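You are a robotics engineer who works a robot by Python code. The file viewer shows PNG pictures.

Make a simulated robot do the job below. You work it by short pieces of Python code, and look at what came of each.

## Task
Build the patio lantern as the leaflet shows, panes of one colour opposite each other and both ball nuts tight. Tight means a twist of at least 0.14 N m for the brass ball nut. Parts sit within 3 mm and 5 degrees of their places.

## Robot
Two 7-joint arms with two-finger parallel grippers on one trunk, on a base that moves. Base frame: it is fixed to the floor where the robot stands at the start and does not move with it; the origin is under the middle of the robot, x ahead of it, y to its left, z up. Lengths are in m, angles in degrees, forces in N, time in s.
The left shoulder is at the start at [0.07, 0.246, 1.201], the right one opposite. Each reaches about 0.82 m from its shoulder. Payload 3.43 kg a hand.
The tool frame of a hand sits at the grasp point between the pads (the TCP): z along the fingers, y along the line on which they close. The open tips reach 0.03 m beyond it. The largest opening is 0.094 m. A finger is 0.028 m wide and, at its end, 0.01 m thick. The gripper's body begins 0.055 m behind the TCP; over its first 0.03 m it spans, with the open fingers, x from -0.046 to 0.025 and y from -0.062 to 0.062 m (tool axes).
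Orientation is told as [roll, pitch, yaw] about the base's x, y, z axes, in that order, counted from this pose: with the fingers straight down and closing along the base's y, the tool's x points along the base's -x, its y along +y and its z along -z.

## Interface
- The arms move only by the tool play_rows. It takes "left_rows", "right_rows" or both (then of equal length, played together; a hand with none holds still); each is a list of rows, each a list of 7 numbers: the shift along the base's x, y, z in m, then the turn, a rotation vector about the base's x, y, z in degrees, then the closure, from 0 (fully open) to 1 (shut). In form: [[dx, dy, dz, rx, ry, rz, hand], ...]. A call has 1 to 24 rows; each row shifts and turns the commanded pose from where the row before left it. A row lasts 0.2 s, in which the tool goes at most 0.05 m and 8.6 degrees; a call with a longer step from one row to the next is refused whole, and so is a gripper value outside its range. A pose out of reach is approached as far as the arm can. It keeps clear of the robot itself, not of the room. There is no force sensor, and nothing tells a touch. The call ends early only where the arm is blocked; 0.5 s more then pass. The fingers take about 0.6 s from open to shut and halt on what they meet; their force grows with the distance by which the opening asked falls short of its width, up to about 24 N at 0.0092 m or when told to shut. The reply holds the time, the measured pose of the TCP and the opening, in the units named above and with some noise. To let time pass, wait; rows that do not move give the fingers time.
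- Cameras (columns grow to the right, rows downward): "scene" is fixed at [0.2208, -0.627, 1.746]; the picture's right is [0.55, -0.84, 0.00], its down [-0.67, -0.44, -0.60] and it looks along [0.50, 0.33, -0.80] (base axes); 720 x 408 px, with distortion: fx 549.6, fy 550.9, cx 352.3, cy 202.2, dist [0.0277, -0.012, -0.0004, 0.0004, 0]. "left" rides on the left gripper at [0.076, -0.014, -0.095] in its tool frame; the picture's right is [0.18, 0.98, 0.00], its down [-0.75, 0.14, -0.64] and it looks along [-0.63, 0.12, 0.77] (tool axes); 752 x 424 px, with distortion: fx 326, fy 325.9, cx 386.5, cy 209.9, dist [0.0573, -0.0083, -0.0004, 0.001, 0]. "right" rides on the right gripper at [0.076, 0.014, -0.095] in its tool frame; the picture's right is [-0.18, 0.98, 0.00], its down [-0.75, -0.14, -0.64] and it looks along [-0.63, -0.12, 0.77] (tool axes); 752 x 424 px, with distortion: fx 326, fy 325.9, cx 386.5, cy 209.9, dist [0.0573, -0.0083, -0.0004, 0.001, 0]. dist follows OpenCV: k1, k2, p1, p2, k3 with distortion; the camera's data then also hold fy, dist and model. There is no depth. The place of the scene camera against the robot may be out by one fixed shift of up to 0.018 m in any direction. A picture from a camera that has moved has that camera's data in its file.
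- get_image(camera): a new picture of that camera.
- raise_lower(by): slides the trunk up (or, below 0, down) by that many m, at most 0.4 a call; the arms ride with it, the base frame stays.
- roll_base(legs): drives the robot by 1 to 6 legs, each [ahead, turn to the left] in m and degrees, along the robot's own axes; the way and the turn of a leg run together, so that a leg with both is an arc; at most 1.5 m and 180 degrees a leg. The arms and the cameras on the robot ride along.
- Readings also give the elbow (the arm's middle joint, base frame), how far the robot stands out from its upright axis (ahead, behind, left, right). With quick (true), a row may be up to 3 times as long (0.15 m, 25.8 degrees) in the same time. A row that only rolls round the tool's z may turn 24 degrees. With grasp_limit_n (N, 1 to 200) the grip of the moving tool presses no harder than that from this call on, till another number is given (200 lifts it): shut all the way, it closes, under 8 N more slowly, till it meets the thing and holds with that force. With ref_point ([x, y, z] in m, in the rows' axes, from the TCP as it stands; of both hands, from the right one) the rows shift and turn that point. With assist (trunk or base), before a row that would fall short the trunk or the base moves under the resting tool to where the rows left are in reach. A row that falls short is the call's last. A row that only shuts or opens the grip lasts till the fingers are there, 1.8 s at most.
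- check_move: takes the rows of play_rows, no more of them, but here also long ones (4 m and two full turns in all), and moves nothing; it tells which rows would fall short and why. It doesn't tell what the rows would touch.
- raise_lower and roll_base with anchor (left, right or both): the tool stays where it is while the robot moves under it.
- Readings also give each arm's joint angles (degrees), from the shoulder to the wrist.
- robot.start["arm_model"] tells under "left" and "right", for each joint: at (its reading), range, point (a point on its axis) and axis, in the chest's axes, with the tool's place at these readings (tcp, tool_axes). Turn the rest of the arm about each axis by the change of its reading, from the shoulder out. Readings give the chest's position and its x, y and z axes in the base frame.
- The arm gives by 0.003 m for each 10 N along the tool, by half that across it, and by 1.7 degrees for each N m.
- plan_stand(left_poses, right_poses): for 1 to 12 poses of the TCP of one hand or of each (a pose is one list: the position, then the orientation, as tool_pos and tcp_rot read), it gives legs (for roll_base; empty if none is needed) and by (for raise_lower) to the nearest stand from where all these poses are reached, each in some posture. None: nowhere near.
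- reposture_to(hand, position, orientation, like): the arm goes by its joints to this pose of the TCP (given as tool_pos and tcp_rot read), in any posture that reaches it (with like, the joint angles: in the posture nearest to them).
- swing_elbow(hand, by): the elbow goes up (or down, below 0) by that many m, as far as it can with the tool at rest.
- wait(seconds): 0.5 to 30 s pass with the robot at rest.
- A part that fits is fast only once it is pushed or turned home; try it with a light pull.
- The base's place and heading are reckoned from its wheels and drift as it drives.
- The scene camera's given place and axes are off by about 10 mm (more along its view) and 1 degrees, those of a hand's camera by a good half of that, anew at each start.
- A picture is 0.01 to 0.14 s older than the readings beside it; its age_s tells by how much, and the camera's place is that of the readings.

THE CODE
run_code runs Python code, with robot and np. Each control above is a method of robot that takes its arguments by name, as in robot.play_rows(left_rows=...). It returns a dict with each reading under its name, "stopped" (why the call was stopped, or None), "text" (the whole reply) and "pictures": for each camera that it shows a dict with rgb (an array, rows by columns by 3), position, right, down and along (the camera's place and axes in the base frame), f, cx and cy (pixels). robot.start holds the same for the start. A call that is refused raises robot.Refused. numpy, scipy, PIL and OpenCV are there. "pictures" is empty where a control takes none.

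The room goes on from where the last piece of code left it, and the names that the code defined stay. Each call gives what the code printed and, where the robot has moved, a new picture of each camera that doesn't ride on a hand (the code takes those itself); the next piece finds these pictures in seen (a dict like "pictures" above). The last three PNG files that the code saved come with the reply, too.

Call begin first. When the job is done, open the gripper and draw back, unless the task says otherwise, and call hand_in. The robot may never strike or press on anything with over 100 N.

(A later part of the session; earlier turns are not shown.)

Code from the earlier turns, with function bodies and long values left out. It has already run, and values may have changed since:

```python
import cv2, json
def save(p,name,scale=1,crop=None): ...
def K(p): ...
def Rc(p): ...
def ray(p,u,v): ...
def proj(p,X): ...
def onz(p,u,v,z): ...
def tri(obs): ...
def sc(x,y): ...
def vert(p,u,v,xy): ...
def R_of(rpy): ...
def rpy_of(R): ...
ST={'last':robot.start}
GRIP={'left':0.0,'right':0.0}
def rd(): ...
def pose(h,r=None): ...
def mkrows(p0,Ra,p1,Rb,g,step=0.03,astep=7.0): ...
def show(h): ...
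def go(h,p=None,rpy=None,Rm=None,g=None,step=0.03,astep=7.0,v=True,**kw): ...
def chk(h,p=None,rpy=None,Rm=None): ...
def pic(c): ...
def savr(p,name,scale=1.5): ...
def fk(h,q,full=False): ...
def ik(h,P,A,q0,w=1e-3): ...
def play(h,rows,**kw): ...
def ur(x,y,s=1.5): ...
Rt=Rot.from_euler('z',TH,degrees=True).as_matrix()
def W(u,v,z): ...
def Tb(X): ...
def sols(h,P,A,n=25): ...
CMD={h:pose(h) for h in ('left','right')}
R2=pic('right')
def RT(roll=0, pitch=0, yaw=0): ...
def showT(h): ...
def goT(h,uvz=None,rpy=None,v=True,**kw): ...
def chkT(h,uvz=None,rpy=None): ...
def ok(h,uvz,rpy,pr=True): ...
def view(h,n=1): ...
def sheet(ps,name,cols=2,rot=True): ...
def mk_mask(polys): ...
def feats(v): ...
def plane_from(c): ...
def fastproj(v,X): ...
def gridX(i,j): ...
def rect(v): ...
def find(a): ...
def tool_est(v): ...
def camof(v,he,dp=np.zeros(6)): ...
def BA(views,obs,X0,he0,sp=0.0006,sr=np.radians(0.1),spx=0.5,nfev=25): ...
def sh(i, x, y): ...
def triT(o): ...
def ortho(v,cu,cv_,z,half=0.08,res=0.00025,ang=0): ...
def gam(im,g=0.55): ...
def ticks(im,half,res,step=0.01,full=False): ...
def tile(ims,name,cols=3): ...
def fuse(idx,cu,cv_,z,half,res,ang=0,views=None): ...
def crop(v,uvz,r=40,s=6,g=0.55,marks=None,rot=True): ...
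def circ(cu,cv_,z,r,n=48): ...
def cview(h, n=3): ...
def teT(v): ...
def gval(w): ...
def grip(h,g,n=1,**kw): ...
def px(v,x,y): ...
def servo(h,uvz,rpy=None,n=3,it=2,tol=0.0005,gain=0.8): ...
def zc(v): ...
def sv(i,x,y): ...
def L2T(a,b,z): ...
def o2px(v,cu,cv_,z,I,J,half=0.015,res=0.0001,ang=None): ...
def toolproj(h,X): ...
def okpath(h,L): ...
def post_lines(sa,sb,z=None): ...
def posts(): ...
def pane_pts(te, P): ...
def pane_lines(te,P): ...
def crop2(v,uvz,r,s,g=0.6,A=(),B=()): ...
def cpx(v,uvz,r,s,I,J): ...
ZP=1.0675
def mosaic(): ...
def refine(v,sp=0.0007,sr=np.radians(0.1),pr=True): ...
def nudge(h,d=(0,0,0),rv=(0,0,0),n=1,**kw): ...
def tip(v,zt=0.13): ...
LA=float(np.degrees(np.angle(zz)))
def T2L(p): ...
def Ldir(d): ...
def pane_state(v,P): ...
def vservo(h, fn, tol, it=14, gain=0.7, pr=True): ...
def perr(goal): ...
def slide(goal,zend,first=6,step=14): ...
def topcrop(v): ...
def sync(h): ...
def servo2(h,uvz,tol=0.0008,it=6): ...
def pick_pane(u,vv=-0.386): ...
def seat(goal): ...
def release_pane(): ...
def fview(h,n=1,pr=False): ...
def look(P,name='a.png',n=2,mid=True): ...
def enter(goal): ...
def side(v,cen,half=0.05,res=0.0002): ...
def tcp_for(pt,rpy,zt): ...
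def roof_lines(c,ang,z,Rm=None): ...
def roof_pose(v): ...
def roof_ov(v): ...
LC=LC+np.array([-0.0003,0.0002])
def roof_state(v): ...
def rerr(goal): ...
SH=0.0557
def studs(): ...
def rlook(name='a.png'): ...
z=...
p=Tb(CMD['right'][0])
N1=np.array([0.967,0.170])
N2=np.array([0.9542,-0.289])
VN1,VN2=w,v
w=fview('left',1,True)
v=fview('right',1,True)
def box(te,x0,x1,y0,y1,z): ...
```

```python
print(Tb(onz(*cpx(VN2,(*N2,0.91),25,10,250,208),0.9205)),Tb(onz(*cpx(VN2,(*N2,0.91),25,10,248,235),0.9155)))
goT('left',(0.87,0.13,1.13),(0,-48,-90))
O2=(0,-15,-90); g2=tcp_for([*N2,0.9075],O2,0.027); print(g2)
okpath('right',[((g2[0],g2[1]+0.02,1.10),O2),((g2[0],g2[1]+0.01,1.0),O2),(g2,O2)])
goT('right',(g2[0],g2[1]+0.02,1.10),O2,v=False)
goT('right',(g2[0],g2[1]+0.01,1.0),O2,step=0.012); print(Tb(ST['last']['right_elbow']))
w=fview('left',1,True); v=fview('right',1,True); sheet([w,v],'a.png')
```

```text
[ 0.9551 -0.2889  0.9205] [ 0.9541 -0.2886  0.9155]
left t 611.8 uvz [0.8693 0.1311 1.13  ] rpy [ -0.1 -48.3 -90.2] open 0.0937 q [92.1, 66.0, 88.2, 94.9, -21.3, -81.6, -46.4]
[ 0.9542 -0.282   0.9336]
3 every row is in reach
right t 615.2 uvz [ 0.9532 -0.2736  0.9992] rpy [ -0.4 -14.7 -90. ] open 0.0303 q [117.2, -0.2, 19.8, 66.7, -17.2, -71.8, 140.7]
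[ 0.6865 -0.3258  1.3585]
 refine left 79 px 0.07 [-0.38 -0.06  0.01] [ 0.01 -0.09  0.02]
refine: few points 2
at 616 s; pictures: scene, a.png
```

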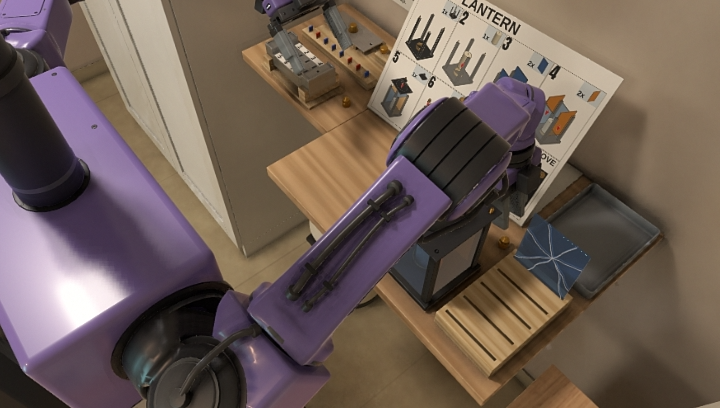

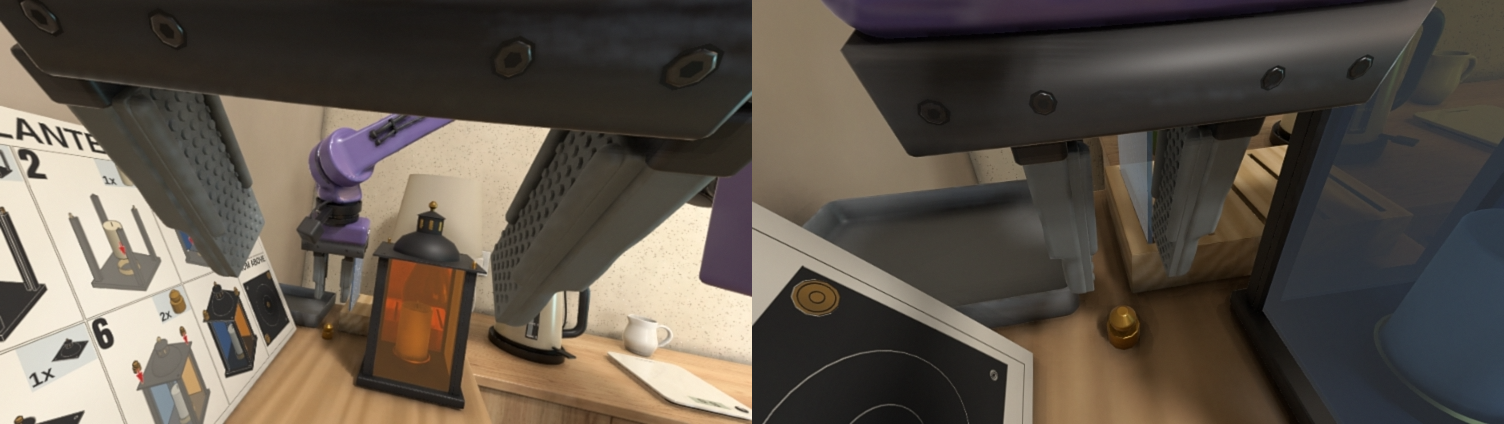

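```python
def nut_lines(c,z0): return [circ(c[0],c[1],z0,0.009,32),circ(c[0],c[1],z0+0.009,0.009,32),circ(c[0],c[1],z0+0.0155,0.0074,32),circ(c[0],c[1],z0+0.0205,0.0025,16)]
a=crop2(v,(*N2,0.91),31.25,8,0.7,nut_lines(N2,0.9))[1]
goT('right',g2+[0,0.004,0.025],O2,step=0.008); v=servo2('right',g2+[0,0.004,0.025],0.001)
b=crop2(v,(*N2,0.91),62.5,4,0.7,nut_lines(N2,0.9))[1]
w=fview('left')
tile([a,b,crop(w,(0.9,-0.25,1.08),125,2,0.8)],'a.png',3)
```

```text
right t 617.8 uvz [ 0.9533 -0.2798  0.961 ] rpy [ -0.4 -14.7 -90. ] open 0.0303 q [112.2, 0.0, 19.1, 65.0, -20.4, -67.8, 140.2]
  e [ 1.3  1.2 -1.8]  e [0.7 0.4 0.5]
at 620 s; pictures: scene, a.png
```

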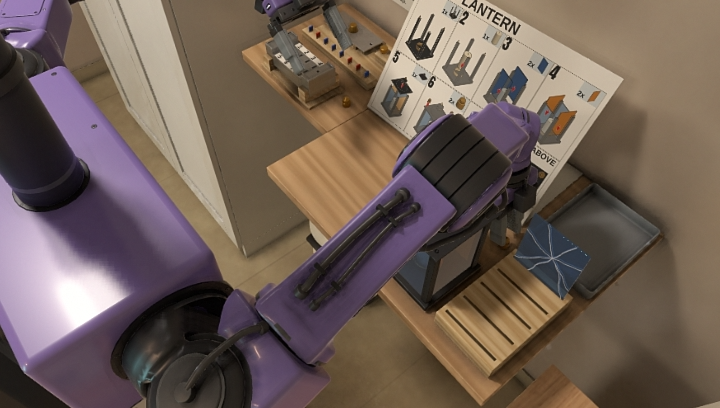

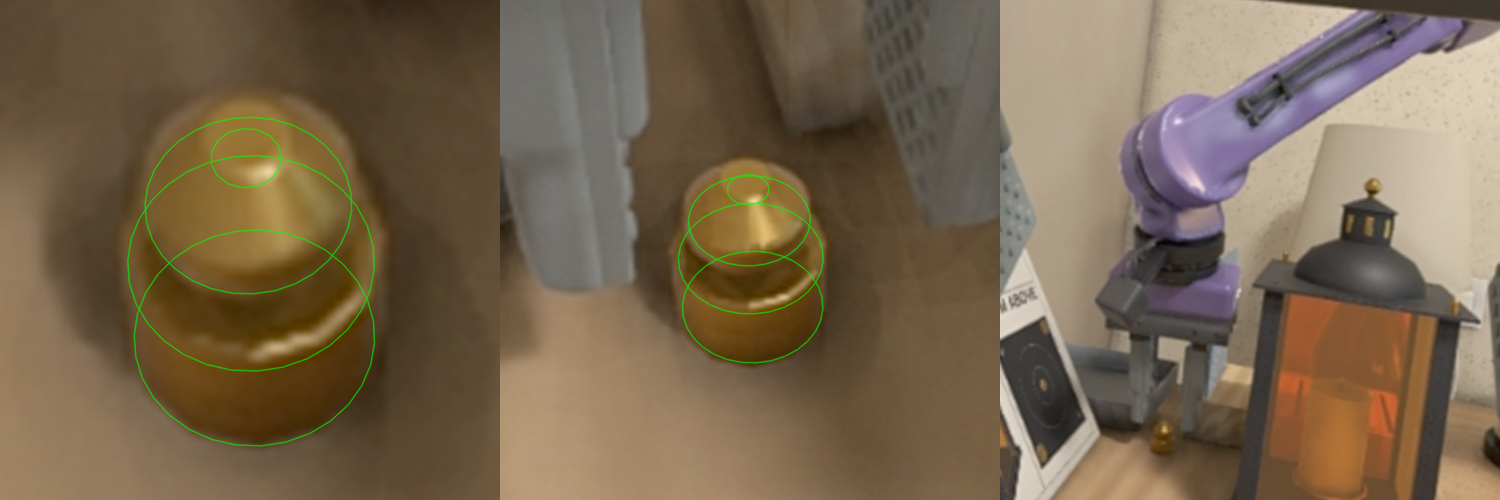

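```python
g2=g2+[0,-0.0005,0.0005]
goT('right',g2,O2,step=0.005); v=servo2('right',g2,0.001)
grip('right',gval(0.024),1); grip('right',1.0,2)
v=fview('right'); print(teT(v)); VG=v; a=crop(v,(*N2,0.915),62.5,4,0.7)
NutT=v['te'][1].T@(W(*N2,0.9)-v['te'][0])
goT('right',g2+[0,0.008,0.04],O2,step=0.008,v=False)
goT('right',g2+[0,0.02,0.18],O2,step=0.02)
v=fview('right'); tile([a,crop(v,Tb(v['te'][0]+v['te'][1]@NutT)+[0,0,0.015],62.5,4,0.7)],'a.png',2)
```

```text
right t 621.1 uvz [ 0.9541 -0.2833  0.9341] rpy [ -0.6 -14.7 -89.9] open 0.0303 q [108.4, -0.6, 18.0, 62.4, -20.9, -65.9, 139.3]
  e [0.  1.1 0. ]  e [-0.1  1.   0.2]
right opening 0.0245
right opening 0.0182
(array([ 0.9543, -0.2821,  0.9332]), array([ -0.42, -14.81, -89.9 ]))
right t 628.0 uvz [ 0.9561 -0.2619  1.1138] rpy [ -0.4 -14.6 -89.8] open 0.0182 q [128.3, 0.4, 22.9, 66.3, -9.0, -86.0, 142.6]
at 629 s; pictures: scene, a.png
```

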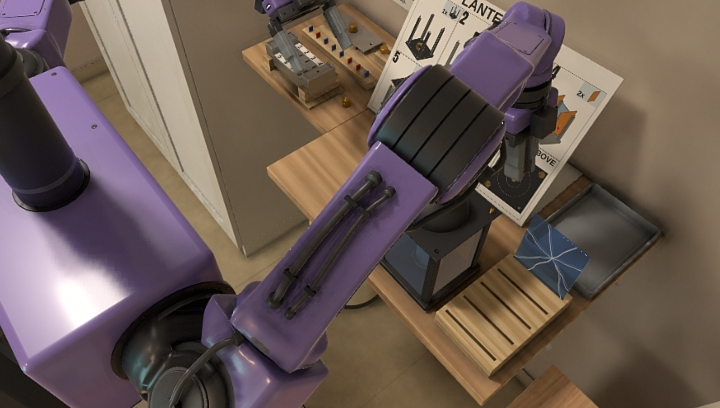

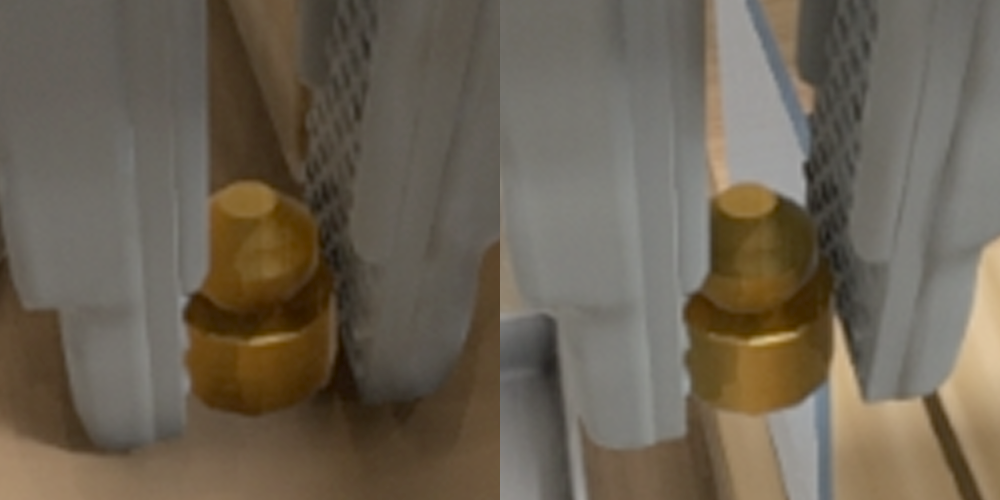

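```python
goT('left',(0.80,0.17,1.13),(0,-25,-60),v=False)
goT('right',(0.95,-0.10,1.114),O2,v=False)
N3=np.array([0.90,-0.06]); O3=(0,-15,-30)
g3=np.array([*N3,0.9])-Tb(RT(*O3)@NutT); print(g3)
goT('right',g3+[0,0,0.17],O3,v=False)
goT('right',g3+[0,0,0.02],O3,step=0.02); print(Tb(ST['last']['right_elbow']))
servo2('right',g3+[0,0,0.02],0.001)
goT('right',g3+[0,0,0.0005],O3,step=0.004)
v=fview('right'); print(teT(v),g3)
w=fview('left'); sheet([v,w],'a.png')
```

```text
[ 0.8939 -0.0566  0.9332]
right t 636.7 uvz [ 0.8949 -0.0562  0.9534] rpy [ -0.3 -14.8 -29.9] open 0.0182 q [111.4, -14.6, 37.7, 70.5, -42.4, -60.5, 113.5]
[ 0.683  -0.2455  1.3296]
  e [-0.4 -1.2 -0.5]  e [ 0.1 -1.  -0.2]
right t 639.4 uvz [ 0.8931 -0.0566  0.9343] rpy [ -0.4 -14.8 -29.8] open 0.0182 q [109.2, -15.5, 35.9, 69.5, -43.5, -58.4, 113.4]
(array([ 0.8931, -0.0563,  0.934 ]), array([ -0.36, -14.84, -29.88])) [ 0.8939 -0.0566  0.9332]
at 640 s; pictures: scene, a.png
```

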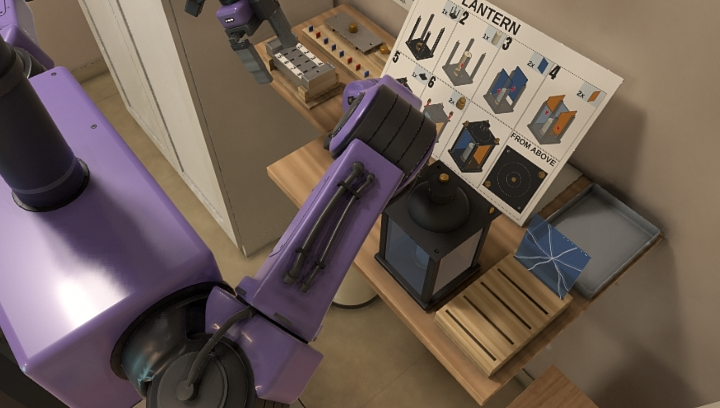

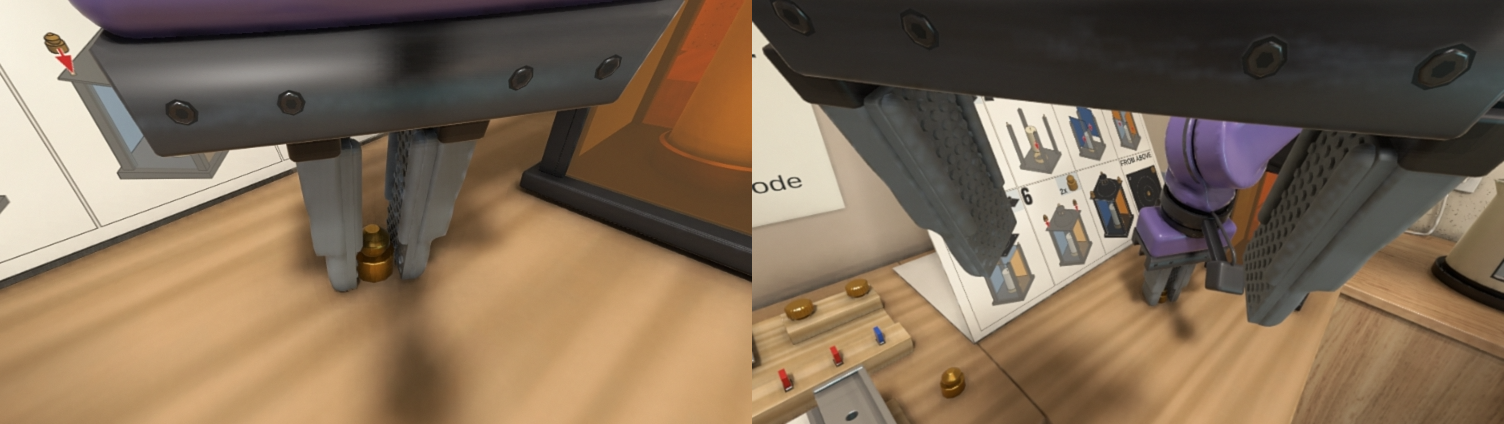

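```python
nudge('right',(0,0,-0.0008))
grip('right',gval(0.032),2)
v0=fview('right'); N3=Tb(v['te'][0]+v['te'][1]@NutT)[:2]; print(N3)
goT('right',g3+[0,0,0.03],O3,step=0.008,v=False)
goT('right',(*N3,0.965),(0,0,-30),v=False)
v=servo2('right',(*N3,0.965),0.001)
def nut_lines(c,z0): return [circ(c[0],c[1],z0,0.0093,32),circ(c[0],c[1],z0+0.0105,0.0093,32),circ(c[0],c[1],z0+0.0225,0.003,16)]
tile([crop2(x,(*N3,0.91),35,7,0.7,nut_lines(N3,0.9))[1] for x in (v0,v)],'a.png',2)
```

```text
right opening 0.0319
[ 0.899  -0.0598]
  e [1.2 0.6 0.1]  e [1.2 0.5 0. ]  e [-1.1  0.6  0.4]  e [ 0.1 -1.  -0.3]  e [0.  0.6 0.6]
at 649 s; pictures: scene, a.png
```

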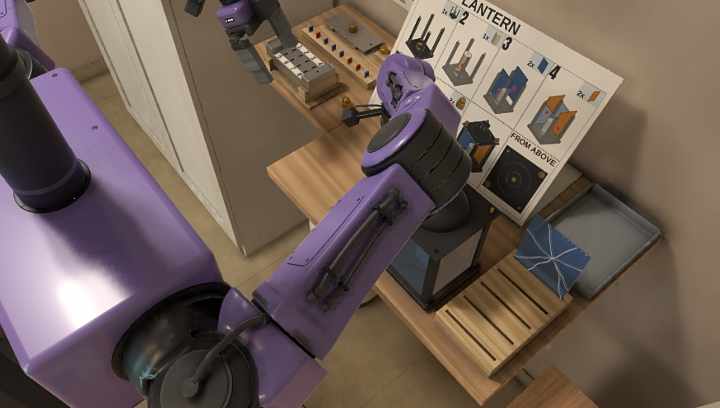

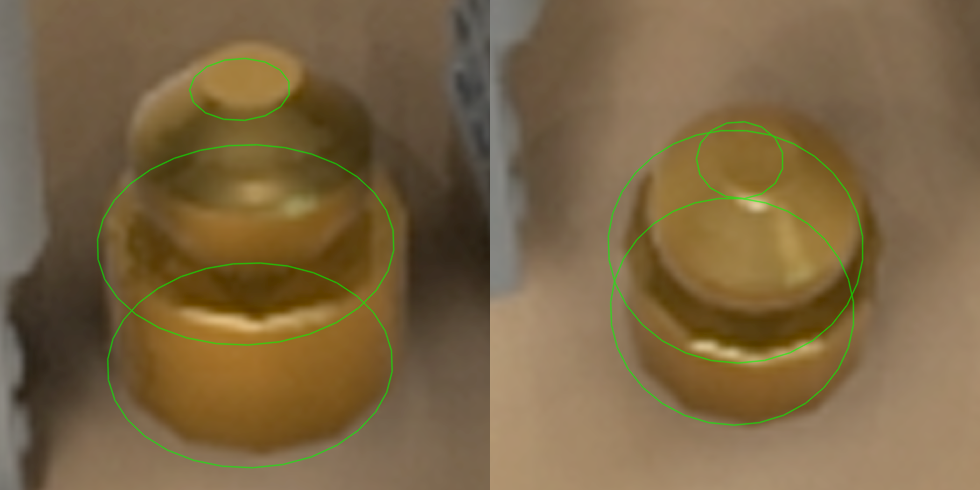

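```python
A=cpx(v0,(*N3,0.91),35,7,251,77); B=cpx(v,(*N3,0.91),35,7,267,160)
print(Tb(onz(*A,0.923)),Tb(onz(*B,0.923)),triT([A,B]))
N3b=(Tb(onz(*A,0.923))[:2]+Tb(onz(*B,0.923))[:2])/2
goT('right',(*N3b,0.932),(0,0,-30),step=0.006,v=False)
v=servo2('right',(*N3b,0.932),0.0007)
grip('right',gval(0.024),1); grip('right',1.0,2)
v=fview('right'); VG=v; print(teT(v))
def tool_nut(v,off,zb):
    L=[circ(off[0],off[1],zb,0.0093,32),circ(off[0],off[1],zb-0.0105,0.0093,32),circ(off[0],off[1],zb-0.023,0.003,16)]
    return [Tb(v['te'][0]+l@v['te'][1].T) for l in L]
def nutcrop(v,off=(0,0),zb=0.032,r=40,s=6.25): return crop2(v,Tb(v['te'][0]+v['te'][1]@np.array([0,0,0.022])),r,s,0.7,tool_nut(v,off,zb))
a=nutcrop(v)
goT('right',(*N3b,1.0),step=0.01,v=False)
v=fview('right'); b=nutcrop(v)
tile([a[1],b[1],b[0]],'a.png',3)
```

```text
[ 0.8989 -0.0606  0.923 ] [ 0.898  -0.0604  0.923 ] (array([ 0.8976, -0.0598,  0.9242]), array([0.2, 0.2]))
  e [-0.6 -0.3 -0. ]
right opening 0.0239
right opening 0.0176
(array([ 0.8992, -0.0607,  0.9317]), array([ -0.3 ,   0.28, -29.91]))
at 655 s; pictures: scene, a.png
```

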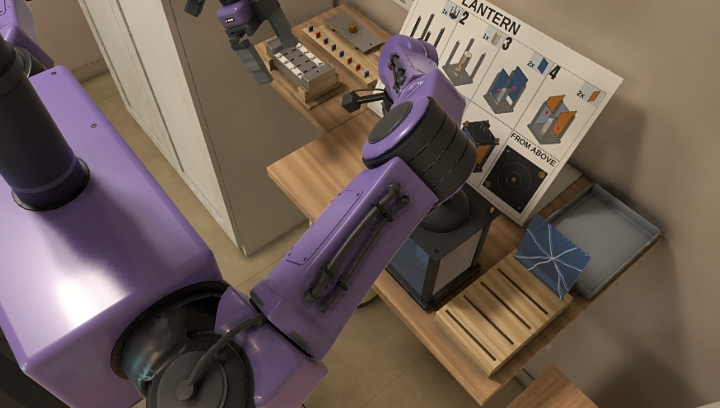

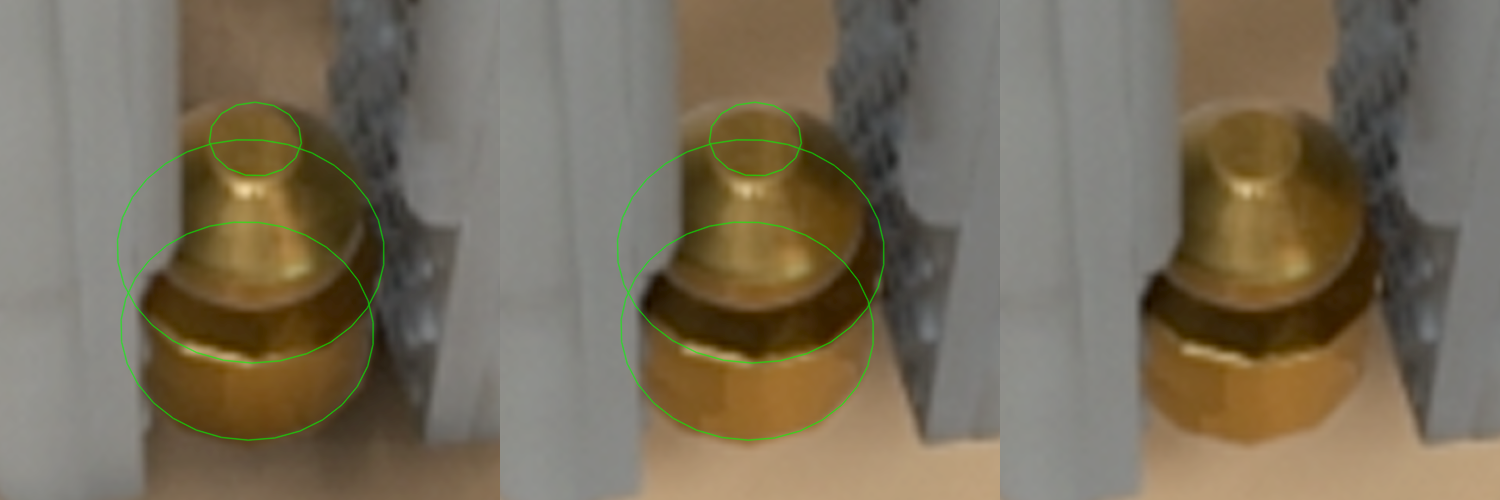

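```python
SB=L2T(SH,-SH,0)[:2]; SF=L2T(-SH,SH,0)[:2]; print(SB,SF)
goT('right',(*N3b,1.20),step=0.025,v=False)
goT('right',(*SB,1.20),(0,0,30),v=False)
goT('right',(*SB,1.145),(0,0,90),step=0.01)
goT('left',(0.90,0.05,1.15),(0,-35,-90),v=False)
if ok('left',(0.945,-0.13,1.108),(0,-45,-105)): goT('left',(0.945,-0.13,1.108),(0,-45,-105),step=0.02)
def spin(h,deg,dz=0,per=15,**kw):
    n=int(np.ceil(abs(deg)/per)); ax=-CMD[h][1][:,2]
    return play(h,[[0,0,float(dz/n),*map(float,ax*deg/n),GRIP[h]]]*n,**kw)
v=fview('right',1,True); w=fview('left',1,True); print(teT(v)); sheet([v,w],'a.png')
for d in (75,75,-75,-75,-75,-75):
    r=spin('right',d); showT('right'); print([t for t in r['text'].split('\n') if 'allow' in t])
```

```text
[ 0.8746 -0.2864] [ 0.7657 -0.1726]
right t 661.9 uvz [ 0.875  -0.2875  1.1453] rpy [-0.3  0.1 89.9] open 0.0176 q [112.2, 44.0, 74.8, 94.3, -39.6, -108.6, -7.2]
left t 667.0 uvz [ 0.9459 -0.1284  1.107 ] rpy [   0.   -45.1 -105.4] open 0.0937 q [88.1, 13.2, 92.5, 53.3, -25.2, -86.9, -46.1]
 refine right 26 px 0.06 [-0.45 -0.1  -0.23] [ 0.    0.03 -0.01]
 refine left 28 px 0.06 [-0.06 -0.76  0.37] [-0.02 -0.06  0.03]
(array([ 0.8755, -0.287 ,  1.1453]), array([-0.23,  0.07, 89.77]))
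right t 669.6 uvz [ 0.8752 -0.288   1.146 ] rpy [ -0.4   0.1 164.7] open 0.0176 q [98.8, 45.2, 91.7, 94.3, -42.2, -119.9, -74.6]
["right joints allow a turn about the tool's z of: [320.0, -120.0]"]
right t 671.1 uvz [ 0.8752 -0.2882  1.146 ] rpy [  -0.3    0.  -120.1] open 0.0176 q [90.4, 43.9, 104.1, 93.4, -40.5, -131.4, -142.3]
["right joints allow a turn about the tool's z of: [360.0, -50.0]"]
right t 672.5 uvz [ 0.8757 -0.2883  1.1451] rpy [ -0.4   0.  165.1] open 0.0176 q [103.4, 45.0, 87.4, 93.7, -40.1, -118.1, -76.5]
["right joints allow a turn about the tool's z of: [320.0, -130.0]"]
right t 674.2 uvz [ 0.8753 -0.2877  1.1439] rpy [-0.3  0.1 90.1] open 0.0176 q [114.9, 43.5, 72.5, 94.0, -38.0, -107.9, -8.3]
["right joints allow a turn about the tool's z of: [250.0, -200.0]"]
right t 675.7 uvz [ 0.8753 -0.2874  1.144 ] rpy [-0.4  0.  15.2] open 0.0176 q [126.5, 38.9, 56.7, 93.7, -33.3, -97.5, 58.5]
["right joints allow a turn about the tool's z of: [170.0, -280.0]"]
right t 677.2 uvz [ 0.8758 -0.2873  1.1443] rpy [ -0.3   0.1 -59.8] open 0.0176 q [138.1, 30.3, 39.5, 93.2, -23.7, -85.6, 121.7]
["right joints allow a turn about the tool's z of: [100.0, -350.0]"]
at 677 s; pictures: scene, a.png
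```

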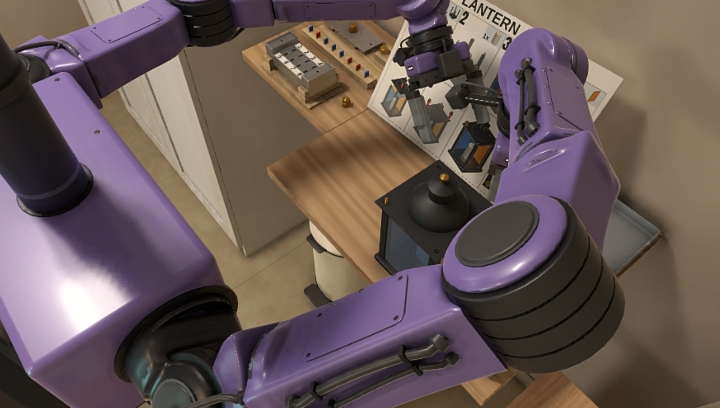

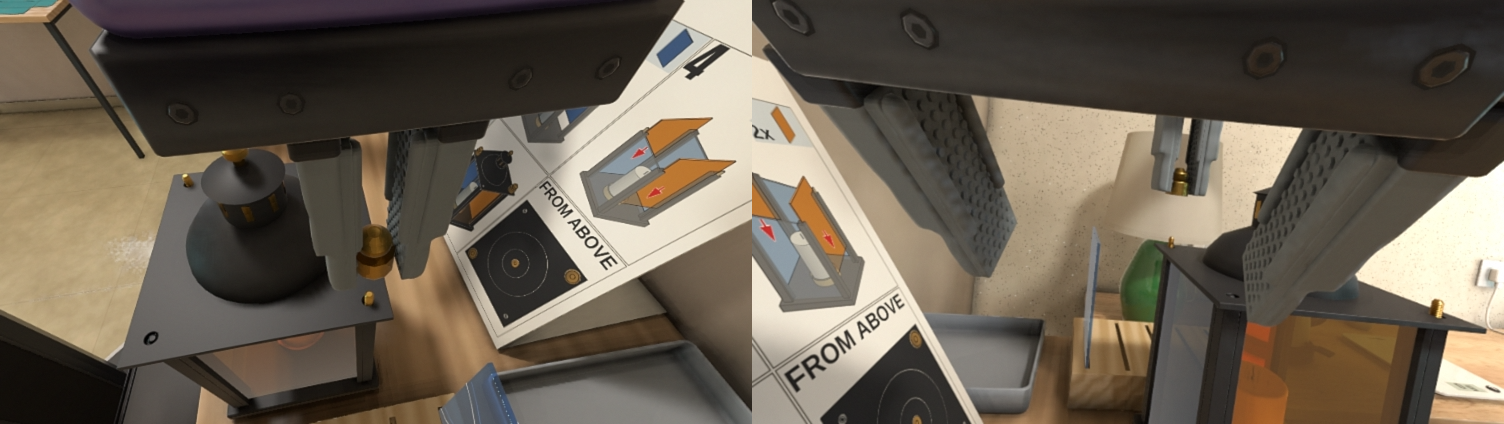

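```python
def onv(p,u,v_,vv):
    o,d=ray(p,u,v_); o=Tb(o); d=Tb(d); return o+d*(vv-o[1])/d[1]
print('lamp body',triT([px(w,1146-752,290),px(R2,1040/1.5,480/1.5)]))
for x,y in ((1132,132),(1210,132),(1109,232),(1224,228)): print(onv(*px(w,x-752,y),-0.71))
ch=np.array(ST['last']['chest position']); Ax=np.array(ST['last']['chest axes']).T
for q in ([90.4,43.9,104.1,93.4,-40.5,-131.4,-142.3],[112.2,44.0,74.8,94.3,-39.6,-108.6,-7.2],[103.0,62.3,74.3,103.7,-53.6,-101.9,-17.0]): print('elbow',Tb(ch+Ax@fk('right',q,True)[2][3]))
a=crop2(v,(*SB,1.075),25,10,0.6,studs()); b=crop2(w,(*SB,1.095),41.67,6,0.6,studs(),tool_nut(v,(0,0),0.032))
tile([a[1],b[1]],'a.png',2)
```

```text
lamp body (array([ 0.7637, -0.7398,  0.8749]), array([2., 2.]))
[ 0.8494 -0.71    1.2221]
[ 0.6816 -0.71    1.2454]
[ 0.8717 -0.71    1.0076]
[ 0.6153 -0.71    1.043 ]
elbow [ 0.6426 -0.516   1.252 ]
elbow [ 0.6283 -0.5164  1.3222]
elbow [ 0.5714 -0.5787  1.2713]
at 677 s; pictures: a.png
```

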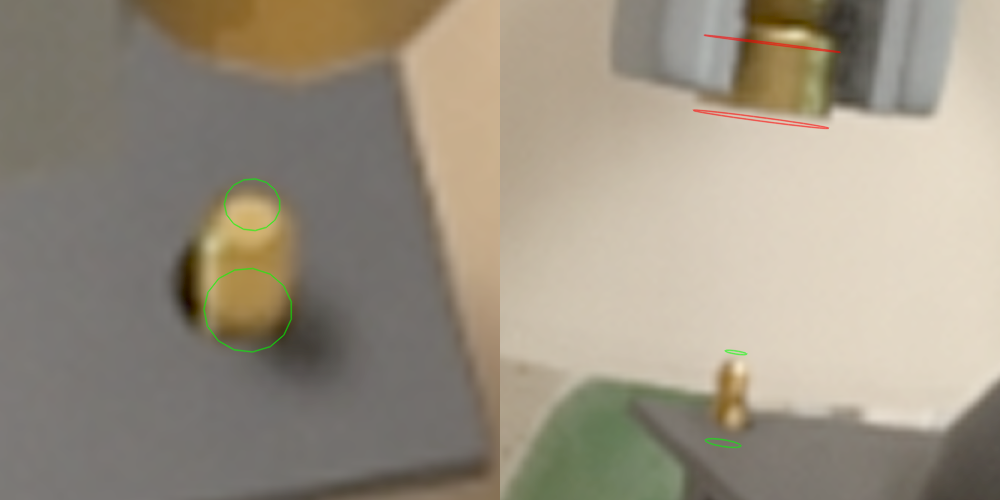

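```python
spin('right',150)
ZB=0.0312; ZR=ZP+0.0025
def nutpos(v,off=(0,0),zb=None): return Tb(v['te'][0]+v['te'][1]@np.array([off[0],off[1],ZB if zb is None else zb]))
def nerr(S,h_,off=(0,0)):
    def f(v):
        d=T2L(np.array([*S,ZR+h_/1000]))-T2L(nutpos(v,off)); return d
    return f
OFF=(0.0002,0)
v,okk=vservo('right',nerr(SB,25,OFF),np.array([1,1,2.]))
v,okk=vservo('right',nerr(SB,11.5,OFF),np.array([0.35,0.35,1.]))
def sidecrop(w,S,v=None,r=31.25,s=8): return crop2(w,(*S,1.083),r,s,0.6,(),tool_nut(v,OFF,ZB)[:1] if v is not None else ())[1]
w=fview('left'); ims=[sidecrop(w,SB,v)]
z=nerr(SB,0,OFF)(v)[2]
for i in range(6):
    e=nerr(SB,0,OFF)(v); nudge('right',Ldir([e[0]*0.0005,e[1]*0.0005,-0.0017])); v=fview('right'); e=nerr(SB,0,OFF)(v); print(e,teT(v)[1])
    if e[2]<z+0.5: break
    z=e[2]
w=fview('left'); ims+=[sidecrop(w,SB,v),nutcrop(v,OFF,ZB)[1]]
tile(ims,'a.png',3)
```

```text
e [ -1.35   1.68 -19.13]  e [ 0.32 -0.45 -0.27] ok
  e [  0.3   -0.45 -13.86]  e [-0.66  0.08 -1.59]  e [-0.04 -0.22 -0.56] ok
[  0.09   0.61 -10.48] [-0.18  0.13 89.79]
[ 0.56  0.21 -9.3 ] [-0.12  0.2  89.76]
[-0.05 -0.83 -7.23] [-0.18  0.21 89.68]
[-0.35 -0.55 -5.86] [-0.18  0.17 89.73]
[-0.31 -0.18 -3.83] [-0.18  0.17 89.74]
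[-0.27 -0.25 -3.76] [-0.25  0.19 89.68]
at 692 s; pictures: scene, a.png
```

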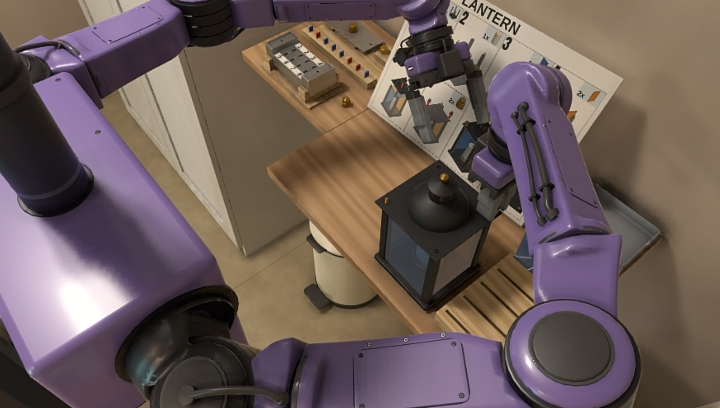

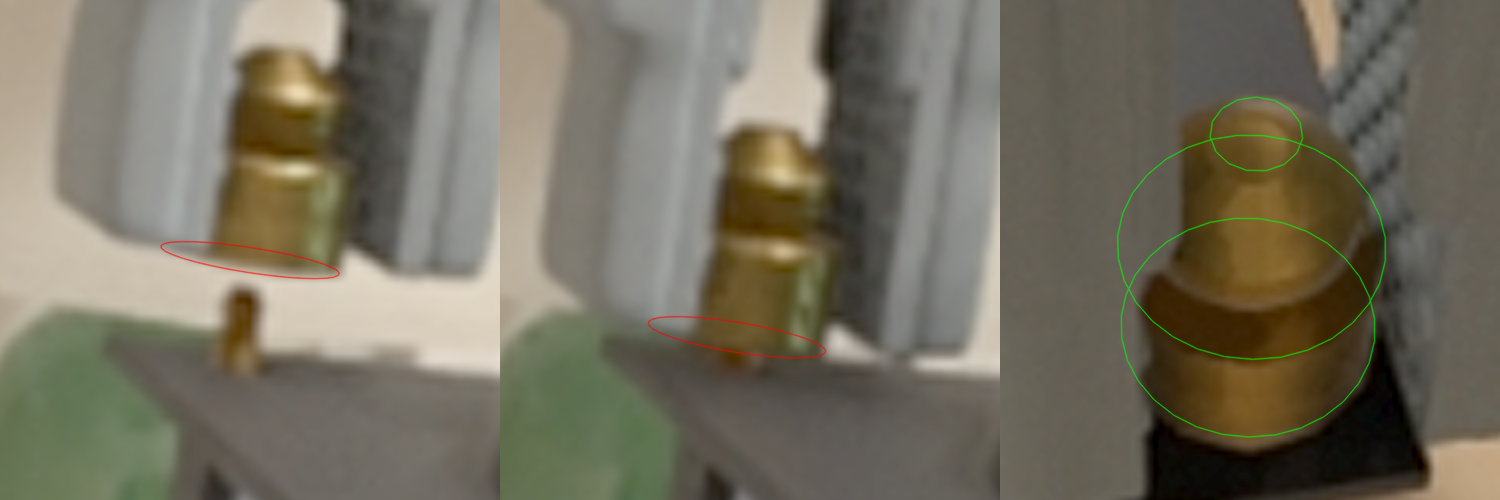

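```python
def yaw_of(h): return rpy_of(Rt.T@CMD[h][1])[2]
def lant_crop(w): return crop2(w,L2T(0,0,1.06),125,2,0.7,roof_lines(LC,LA,ZP)[:5])[1]
ims=[]
for i in range(3):
    spin('right',-70,dz=-0.0002,per=12); v=fview('right'); w=fview('left'); print(nerr(SB,0,OFF)(v),teT(v)[1],v['open'])
    ims.append(sidecrop(w,SB,v))
tile(ims+[nutcrop(v,OFF,ZB)[1],lant_crop(w)],'a.png',3)
```

```text
[-1.32  0.51 -3.32] [-0.21 -0.28 19.88] 0.0175
[ 0.86 -0.16 -3.19] [ -0.1    0.2  -50.24] 0.0169
[-0.85 -1.14 -3.33] [  -0.23    0.31 -120.36] 0.0169
at 700 s; pictures: scene, a.png
```

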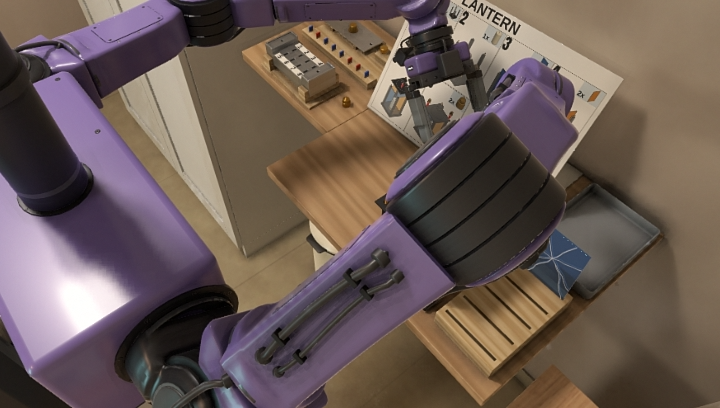

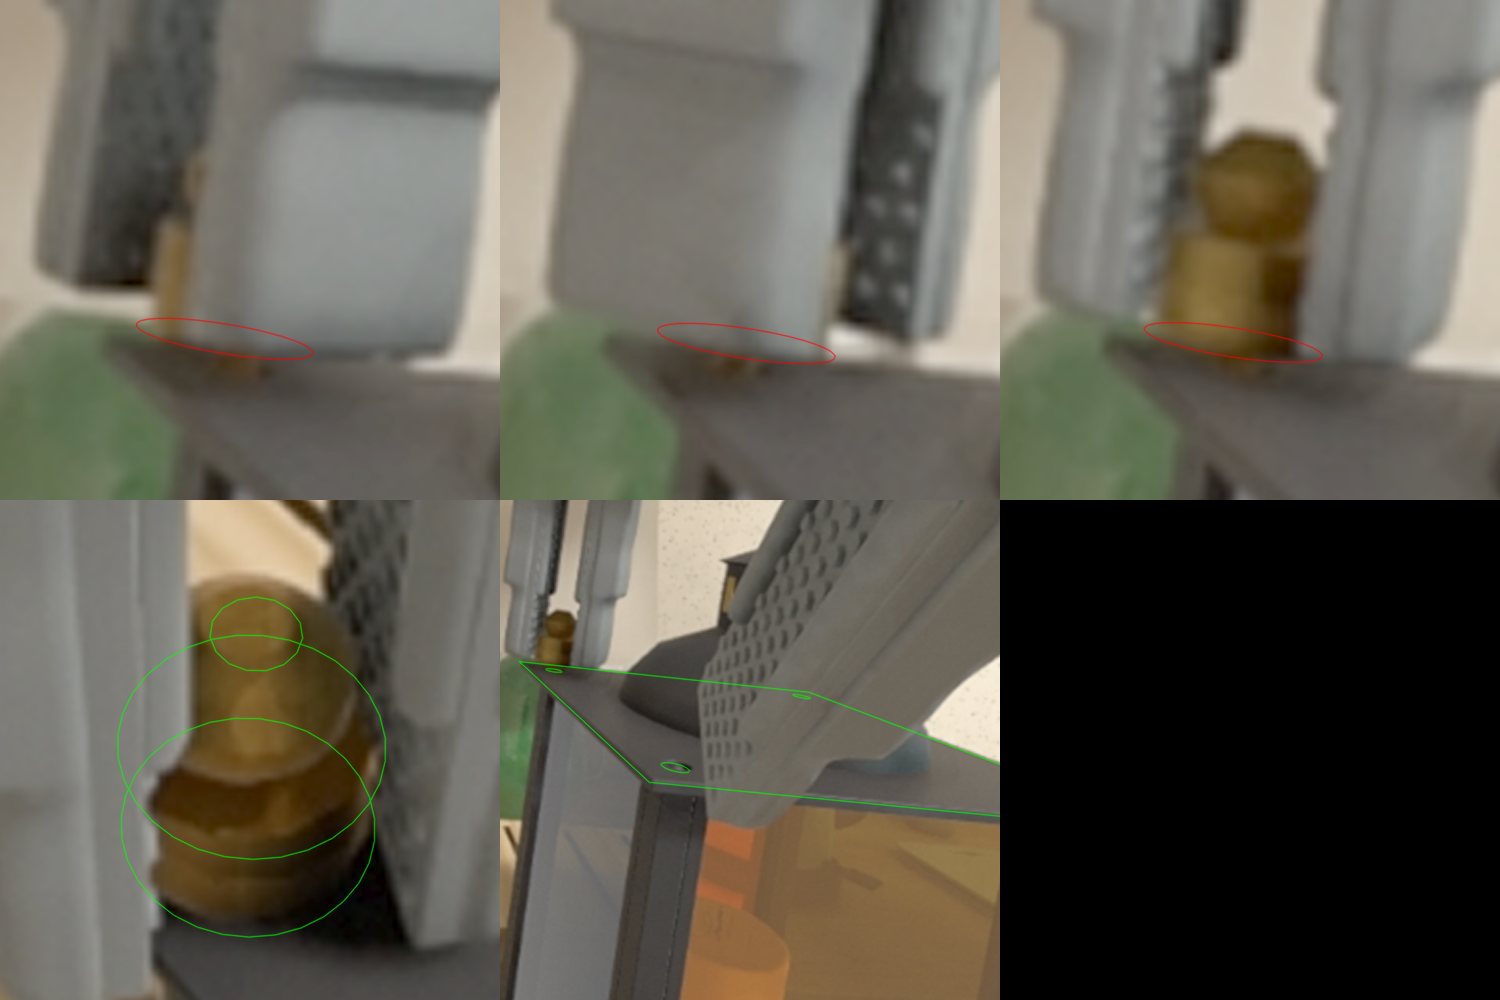

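```python
def patch(w,pt,r=14,s=4):
    return cv2.cvtColor(crop(w,pt,r,s,0.7),cv2.COLOR_RGB2GRAY).astype(np.float32)
def shift(w0,w,pt,r=14,m=10):
    t=patch(w0,pt,r); im=patch(w,pt,r+m); c_=cv2.matchTemplate(im,t,cv2.TM_CCOEFF_NORMED); _,mx,_,(a,b)=cv2.minMaxLoc(c_)
    d=np.linalg.norm(W(*pt)-w['position']); return np.array([a-4*m,b-4*m])/4*d/326*1000,mx
WATCH={'left':[L2T(0.066,0.066,ZP),L2T(-SH,SH,ZP+0.005)]}
def moved(w0,w): 
    o=[shift(w0,w,p_) for p_ in WATCH[w['hand']]]; return max(np.abs(x[0]).max() for x in o),[(x[0].round(1).tolist(),round(x[1],2)) for x in o]
def regrip(h,S,back,force,tip_h=0.0027,op=0.029):
    grip(h,gval(op),2,grasp_limit_n=200); nudge(h,(0,0,0.0015))
    if back: spin(h,back,per=20)
    servo2(h,(*S,ZR+0.030+tip_h),0.0008,4)
    r=play(h,[[0,0,0,0,0,0,1.0]],grasp_limit_n=force); r=rd(); print('opening',r[h+'_opening'])
def turn(h,S,deg,seg,w0,pitch=0.0008,lim=1.8,per=12):
    o='left' if h=='right' else 'right'; n=int(round(deg/seg))
    for i in range(n):
        spin(h,-seg,dz=-pitch*seg/360,per=per); w=fview(o); m,info=moved(w0,w); r=ST['last']; p_,Rm=pose(h)
        print(' yaw %.1f cmd %.1f'%(rpy_of(Rt.T@Rm)[2],yaw_of(h)),((Tb(p_)-[*S,ZR+0.03])*1000).round(1),r[h+'_opening'],info)
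        if m>lim: print('LANTERN MOVED'); return w,False
    return w,True
grip('right',gval(0.029),2); W0=fview('left',2); a=crop(W0,(*SB,1.08),20,12.5,0.6)
regrip('right',SB,360,9)
w,okk=turn('right',SB,360,90,W0)
grip('right',gval(0.029),2,grasp_limit_n=200); w=fview('left',2); print(shift(W0,w,(*SB,1.091),6,4))
tile([a,crop(w,(*SB,1.08),20,12.5,0.6)],'a.png',2)
```

```text
right opening 0.0288
right opening 0.0288
  e [ 0.3 -1.3 -3.1]  e [ 0.7 -0.7  0.7]
opening 0.0173
 yaw 149.6 cmd 150.0 [-0.3 -0.6  3.2] 0.0173 [([-0.1, -0.1], 0.99), ([-0.2, -0.2], 1.0)]
 yaw 59.8 cmd 60.0 [-0.3 -0.5  3.1] 0.0173 [([-0.1, -0.1], 0.99), ([0.2, -0.2], 1.0)]
 yaw -30.2 cmd -30.0 [-0.2 -0.4  3. ] 0.0173 [([-0.1, -0.1], 0.99), ([0.2, -0.2], 1.0)]
 yaw -119.9 cmd -120.0 [-0.3 -0.7  2.9] 0.0173 [([-0.1, -0.1], 0.99), ([0.0, -0.2], 1.0)]
right opening 0.0296
(array([0.    , 0.6387]), 0.9698659777641296)
at 723 s; pictures: scene, a.png
```

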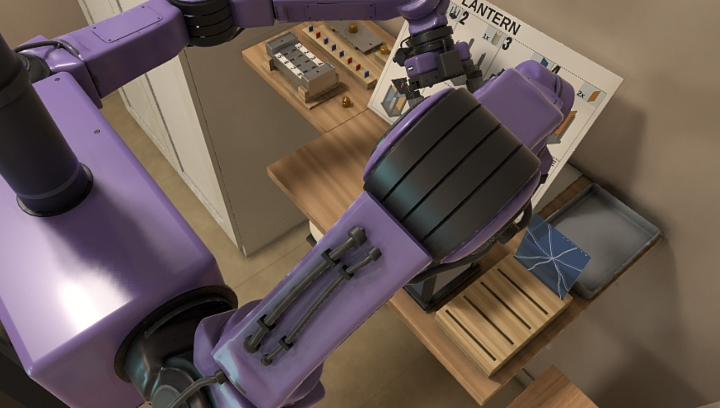

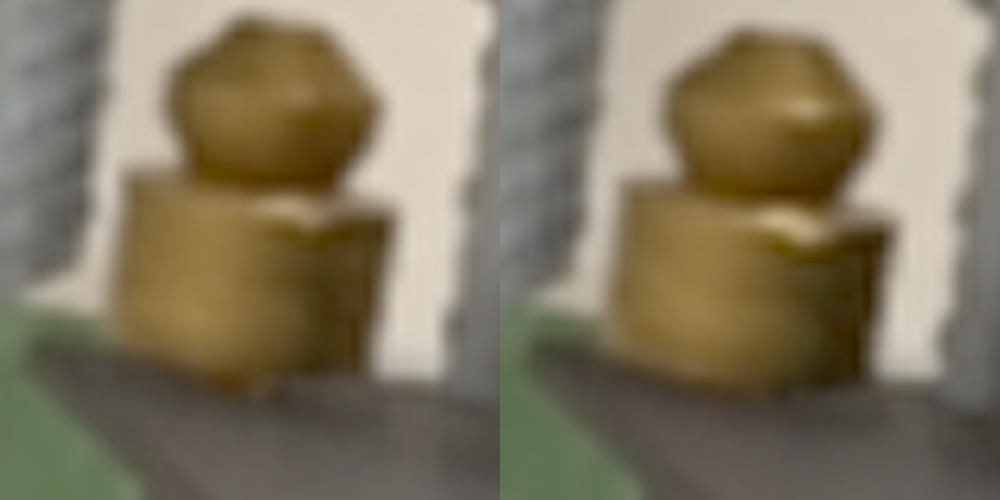

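```python
ims=[crop(w,(*SB,1.08),20,12.5,0.6)]
for k in range(2):
    regrip('right',SB,360,9)
    w,okk=turn('right',SB,360,60,W0)
    grip('right',gval(0.029),2,grasp_limit_n=200); w=fview('left',2); print(shift(W0,w,(*SB,1.091),6,6)); ims.append(crop(w,(*SB,1.08),20,12.5,0.6))
    if not okk: break
tile(ims,'a.png',3)
```

```text
right opening 0.0296
  e [ 0.8  0.7 -2.1]  e [ 0.3 -0.4 -1. ]  e [0.5 1.2 0.8]  e [ 0.3 -1.1 -0.1]
opening 0.0175
 yaw -179.9 cmd 180.0 [ 0.6 -0.8  1.4] 0.0175 [([-0.1, 0.0], 1.0), ([0.2, 0.2], 1.0)]
 yaw 119.7 cmd 120.0 [ 0.3 -1.3  1.5] 0.0175 [([-0.1, -0.1], 0.99), ([0.0, -0.2], 1.0)]
 yaw 59.7 cmd 60.0 [-0.8 -1.   2.1] 0.0175 [([-0.1, -0.1], 1.0), ([0.2, -0.2], 1.0)]
 yaw -0.2 cmd 0.0 [-0.8 -0.5  2.3] 0.0175 [([-0.1, -0.1], 1.0), ([0.2, -0.2], 1.0)]
 yaw -60.2 cmd -60.0 [-0.5 -0.5  2.4] 0.0175 [([-0.1, 0.0], 0.99), ([0.0, -0.2], 1.0)]
 yaw -120.3 cmd -120.0 [ 0.2 -1.1  2.1] 0.0175 [([0.0, 0.1], 0.99), ([-0.2, 0.0], 1.0)]
right opening 0.0293
(array([-0.2128,  1.4899]), 0.982215404510498)
right opening 0.0293
  e [-0.8  1.4 -2.3]  e [-0.5 -0.9  1.1]  e [-0.3  0.9 -0.5]  e [ 1.  -0.4 -0.7]
opening 0.0171
 yaw 180.0 cmd 180.0 [-0.1 -0.6  1.6] 0.0171 [([-0.1, 0.1], 0.99), ([-0.2, 0.2], 1.0)]
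 yaw 119.7 cmd 120.0 [-0.4 -0.7  1.5] 0.0171 [([0.0, 0.0], 0.99), ([0.0, 0.0], 1.0)]
 yaw 59.8 cmd 60.0 [-0.4 -0.6  1.4] 0.0171 [([0.0, -0.1], 0.99), ([-0.2, -0.2], 1.0)]
 yaw -0.1 cmd 0.0 [-0.4 -0.4  1.3] 0.0171 [([0.0, 0.0], 0.99), ([0.0, 0.0], 1.0)]
 yaw -59.9 cmd -60.0 [ 1.8 -0.6  2. ] 0.0171 [([0.0, 0.0], 0.99), ([-0.2, 0.0], 1.0)]
 yaw -119.9 cmd -120.0 [ 1.8 -0.4  1.9] 0.0171 [([0.0, 0.0], 0.99), ([-0.2, 0.0], 1.0)]
right opening 0.0292
(array([-0.4257,  2.3416]), 0.9853930473327637)
at 775 s; pictures: scene, a.png
```

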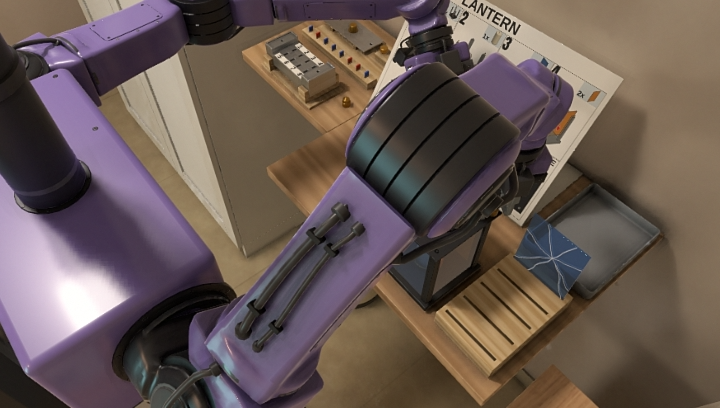

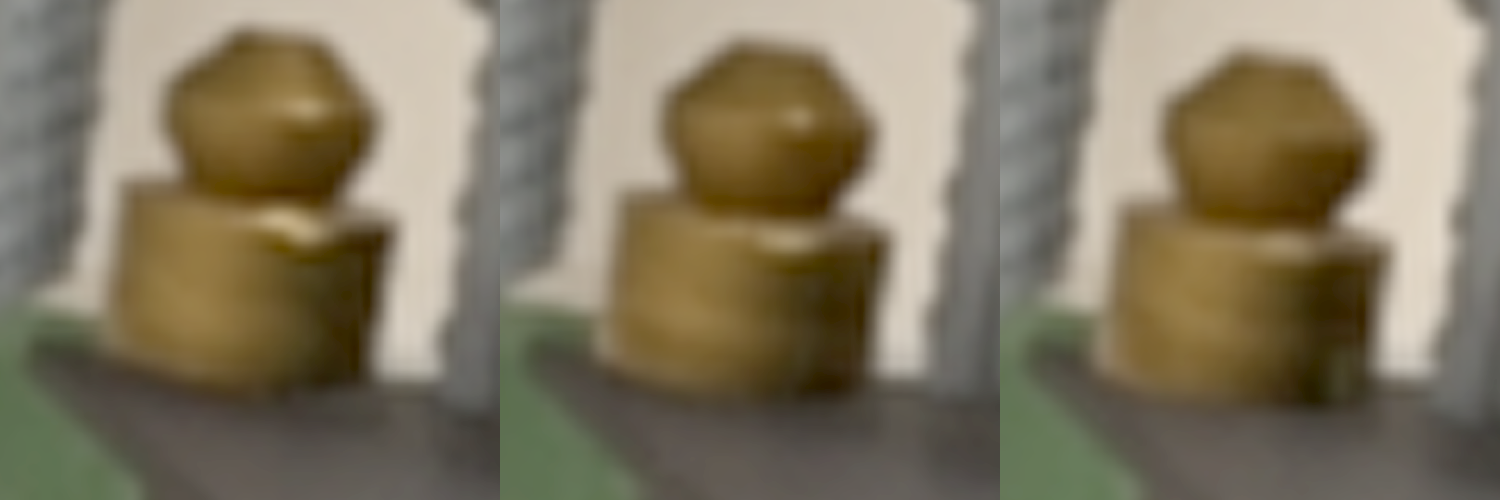

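```python
def handcrop(h,r=24,s=4):
    p_=pic(h); c=np.array([751,423])-toolproj(h,[[0,0,0.024]])[0]; n=int(2*r*s); I,J=np.meshgrid(np.arange(n),np.arange(n))
    return gam(cv2.remap(p_['rgb'],(c[0]-(I-n/2)/s).astype(np.float32),(c[1]-(J-n/2)/s).astype(np.float32),cv2.INTER_CUBIC),0.6)
def turn2(h,S,deg,seg,w0,pitch=0.0008,lim=1.5,per=10):
    o='left' if h=='right' else 'right'; ims=[handcrop(h)]; okk=True
    for i in range(int(round(deg/seg))):
        spin(h,-seg,dz=-pitch*seg/360,per=per); w=fview(o); m,info=moved(w0,w); r=ST['last']; p_,Rm=pose(h); ims.append(handcrop(h))
        print(' lag %.1f at %.0f'%((rpy_of(Rt.T@Rm)[2]-yaw_of(h)+180)%360-180,yaw_of(h)),((Tb(p_)-[*S,ZR+0.03])*1000).round(1),r[h+'_opening'],'lantern',[x[0] for x in info])
        if m>lim: print('LANTERN MOVED'); okk=False; break
    return w,okk,ims
regrip('right',SB,360,9,tip_h=0.0032)
w,okk,ims=turn2('right',SB,360,20,W0)
tile(ims,'a.png',7)
```

```text
right opening 0.0292
  e [-0.4 -0.7 -1.3]  e [-0.5 -0.5 -1.1]  e [0.4 0.3 0.9]  e [0.3 0.3 0.9]
opening 0.0174
 lag 0.1 at -140 [ 1.3 -0.4  3.9] 0.0174 lantern [[0.0, 0.1], [-0.2, 0.0]]
 lag 0.0 at -160 [ 1.2 -0.4  3.9] 0.0174 lantern [[-0.1, -0.1], [0.0, -0.2]]
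 lag -0.1 at 180 [ 1.2 -0.5  3.8] 0.0174 lantern [[-0.1, -0.1], [-0.2, -0.4]]
 lag 0.1 at 160 [ 1.2 -0.4  3.8] 0.0174 lantern [[-0.1, -0.1], [-0.2, -0.2]]
 lag 0.0 at 140 [ 1.1 -0.6  3.8] 0.0174 lantern [[-0.1, 0.0], [-0.2, 0.0]]
 lag 0.2 at 120 [ 1.  -0.6  3.7] 0.0174 lantern [[-0.1, -0.1], [-0.2, -0.2]]
 lag 0.1 at 100 [ 0.9 -0.5  3.7] 0.0174 lantern [[-0.1, -0.1], [-0.2, -0.2]]
 lag 0.3 at 80 [ 1.  -0.4  3.7] 0.0174 lantern [[-0.1, -0.1], [-0.2, -0.2]]
 lag -0.0 at 60 [ 0.9 -0.6  3.1] 0.0182 lantern [[0.0, -0.1], [-0.4, -0.6]]
 lag -0.0 at 40 [ 1.4 -0.7  3.5] 0.018 lantern [[0.0, -0.1], [-0.4, -0.6]]
 lag 0.1 at 20 [ 0.7 -1.2  5.4] 0.0178 lantern [[-0.1, -0.3], [-0.4, -0.6]]
 lag -0.0 at 0 [ 0.4 -1.4  5.8] 0.0183 lantern [[-0.1, 0.0], [-0.2, 0.0]]
 lag -0.1 at -20 [ 0.1 -0.6  4.7] 0.0173 lantern [[-0.1, 0.0], [0.0, 0.0]]
 lag -0.2 at -40 [ 0.2 -0.6  5.1] 0.0184 lantern [[-0.1, 0.0], [-0.2, 0.0]]
 lag -0.1 at -60 [0.3 0.1 2.7] 0.0174 lantern [[0.0, 0.0], [0.0, -0.2]]
 lag -0.0 at -80 [ 0.5 -0.2  2.4] 0.0185 lantern [[0.0, -0.1], [0.0, -0.2]]
 lag -0.0 at -100 [ 0.6 -0.2  4. ] 0.0179 lantern [[0.0, 0.0], [0.0, -0.2]]
 lag 0.1 at -120 [ 0.5 -0.1  4.1] 0.018 lantern [[0.0, 0.0], [0.0, -0.2]]
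at 812 s; pictures: scene, a.png
```

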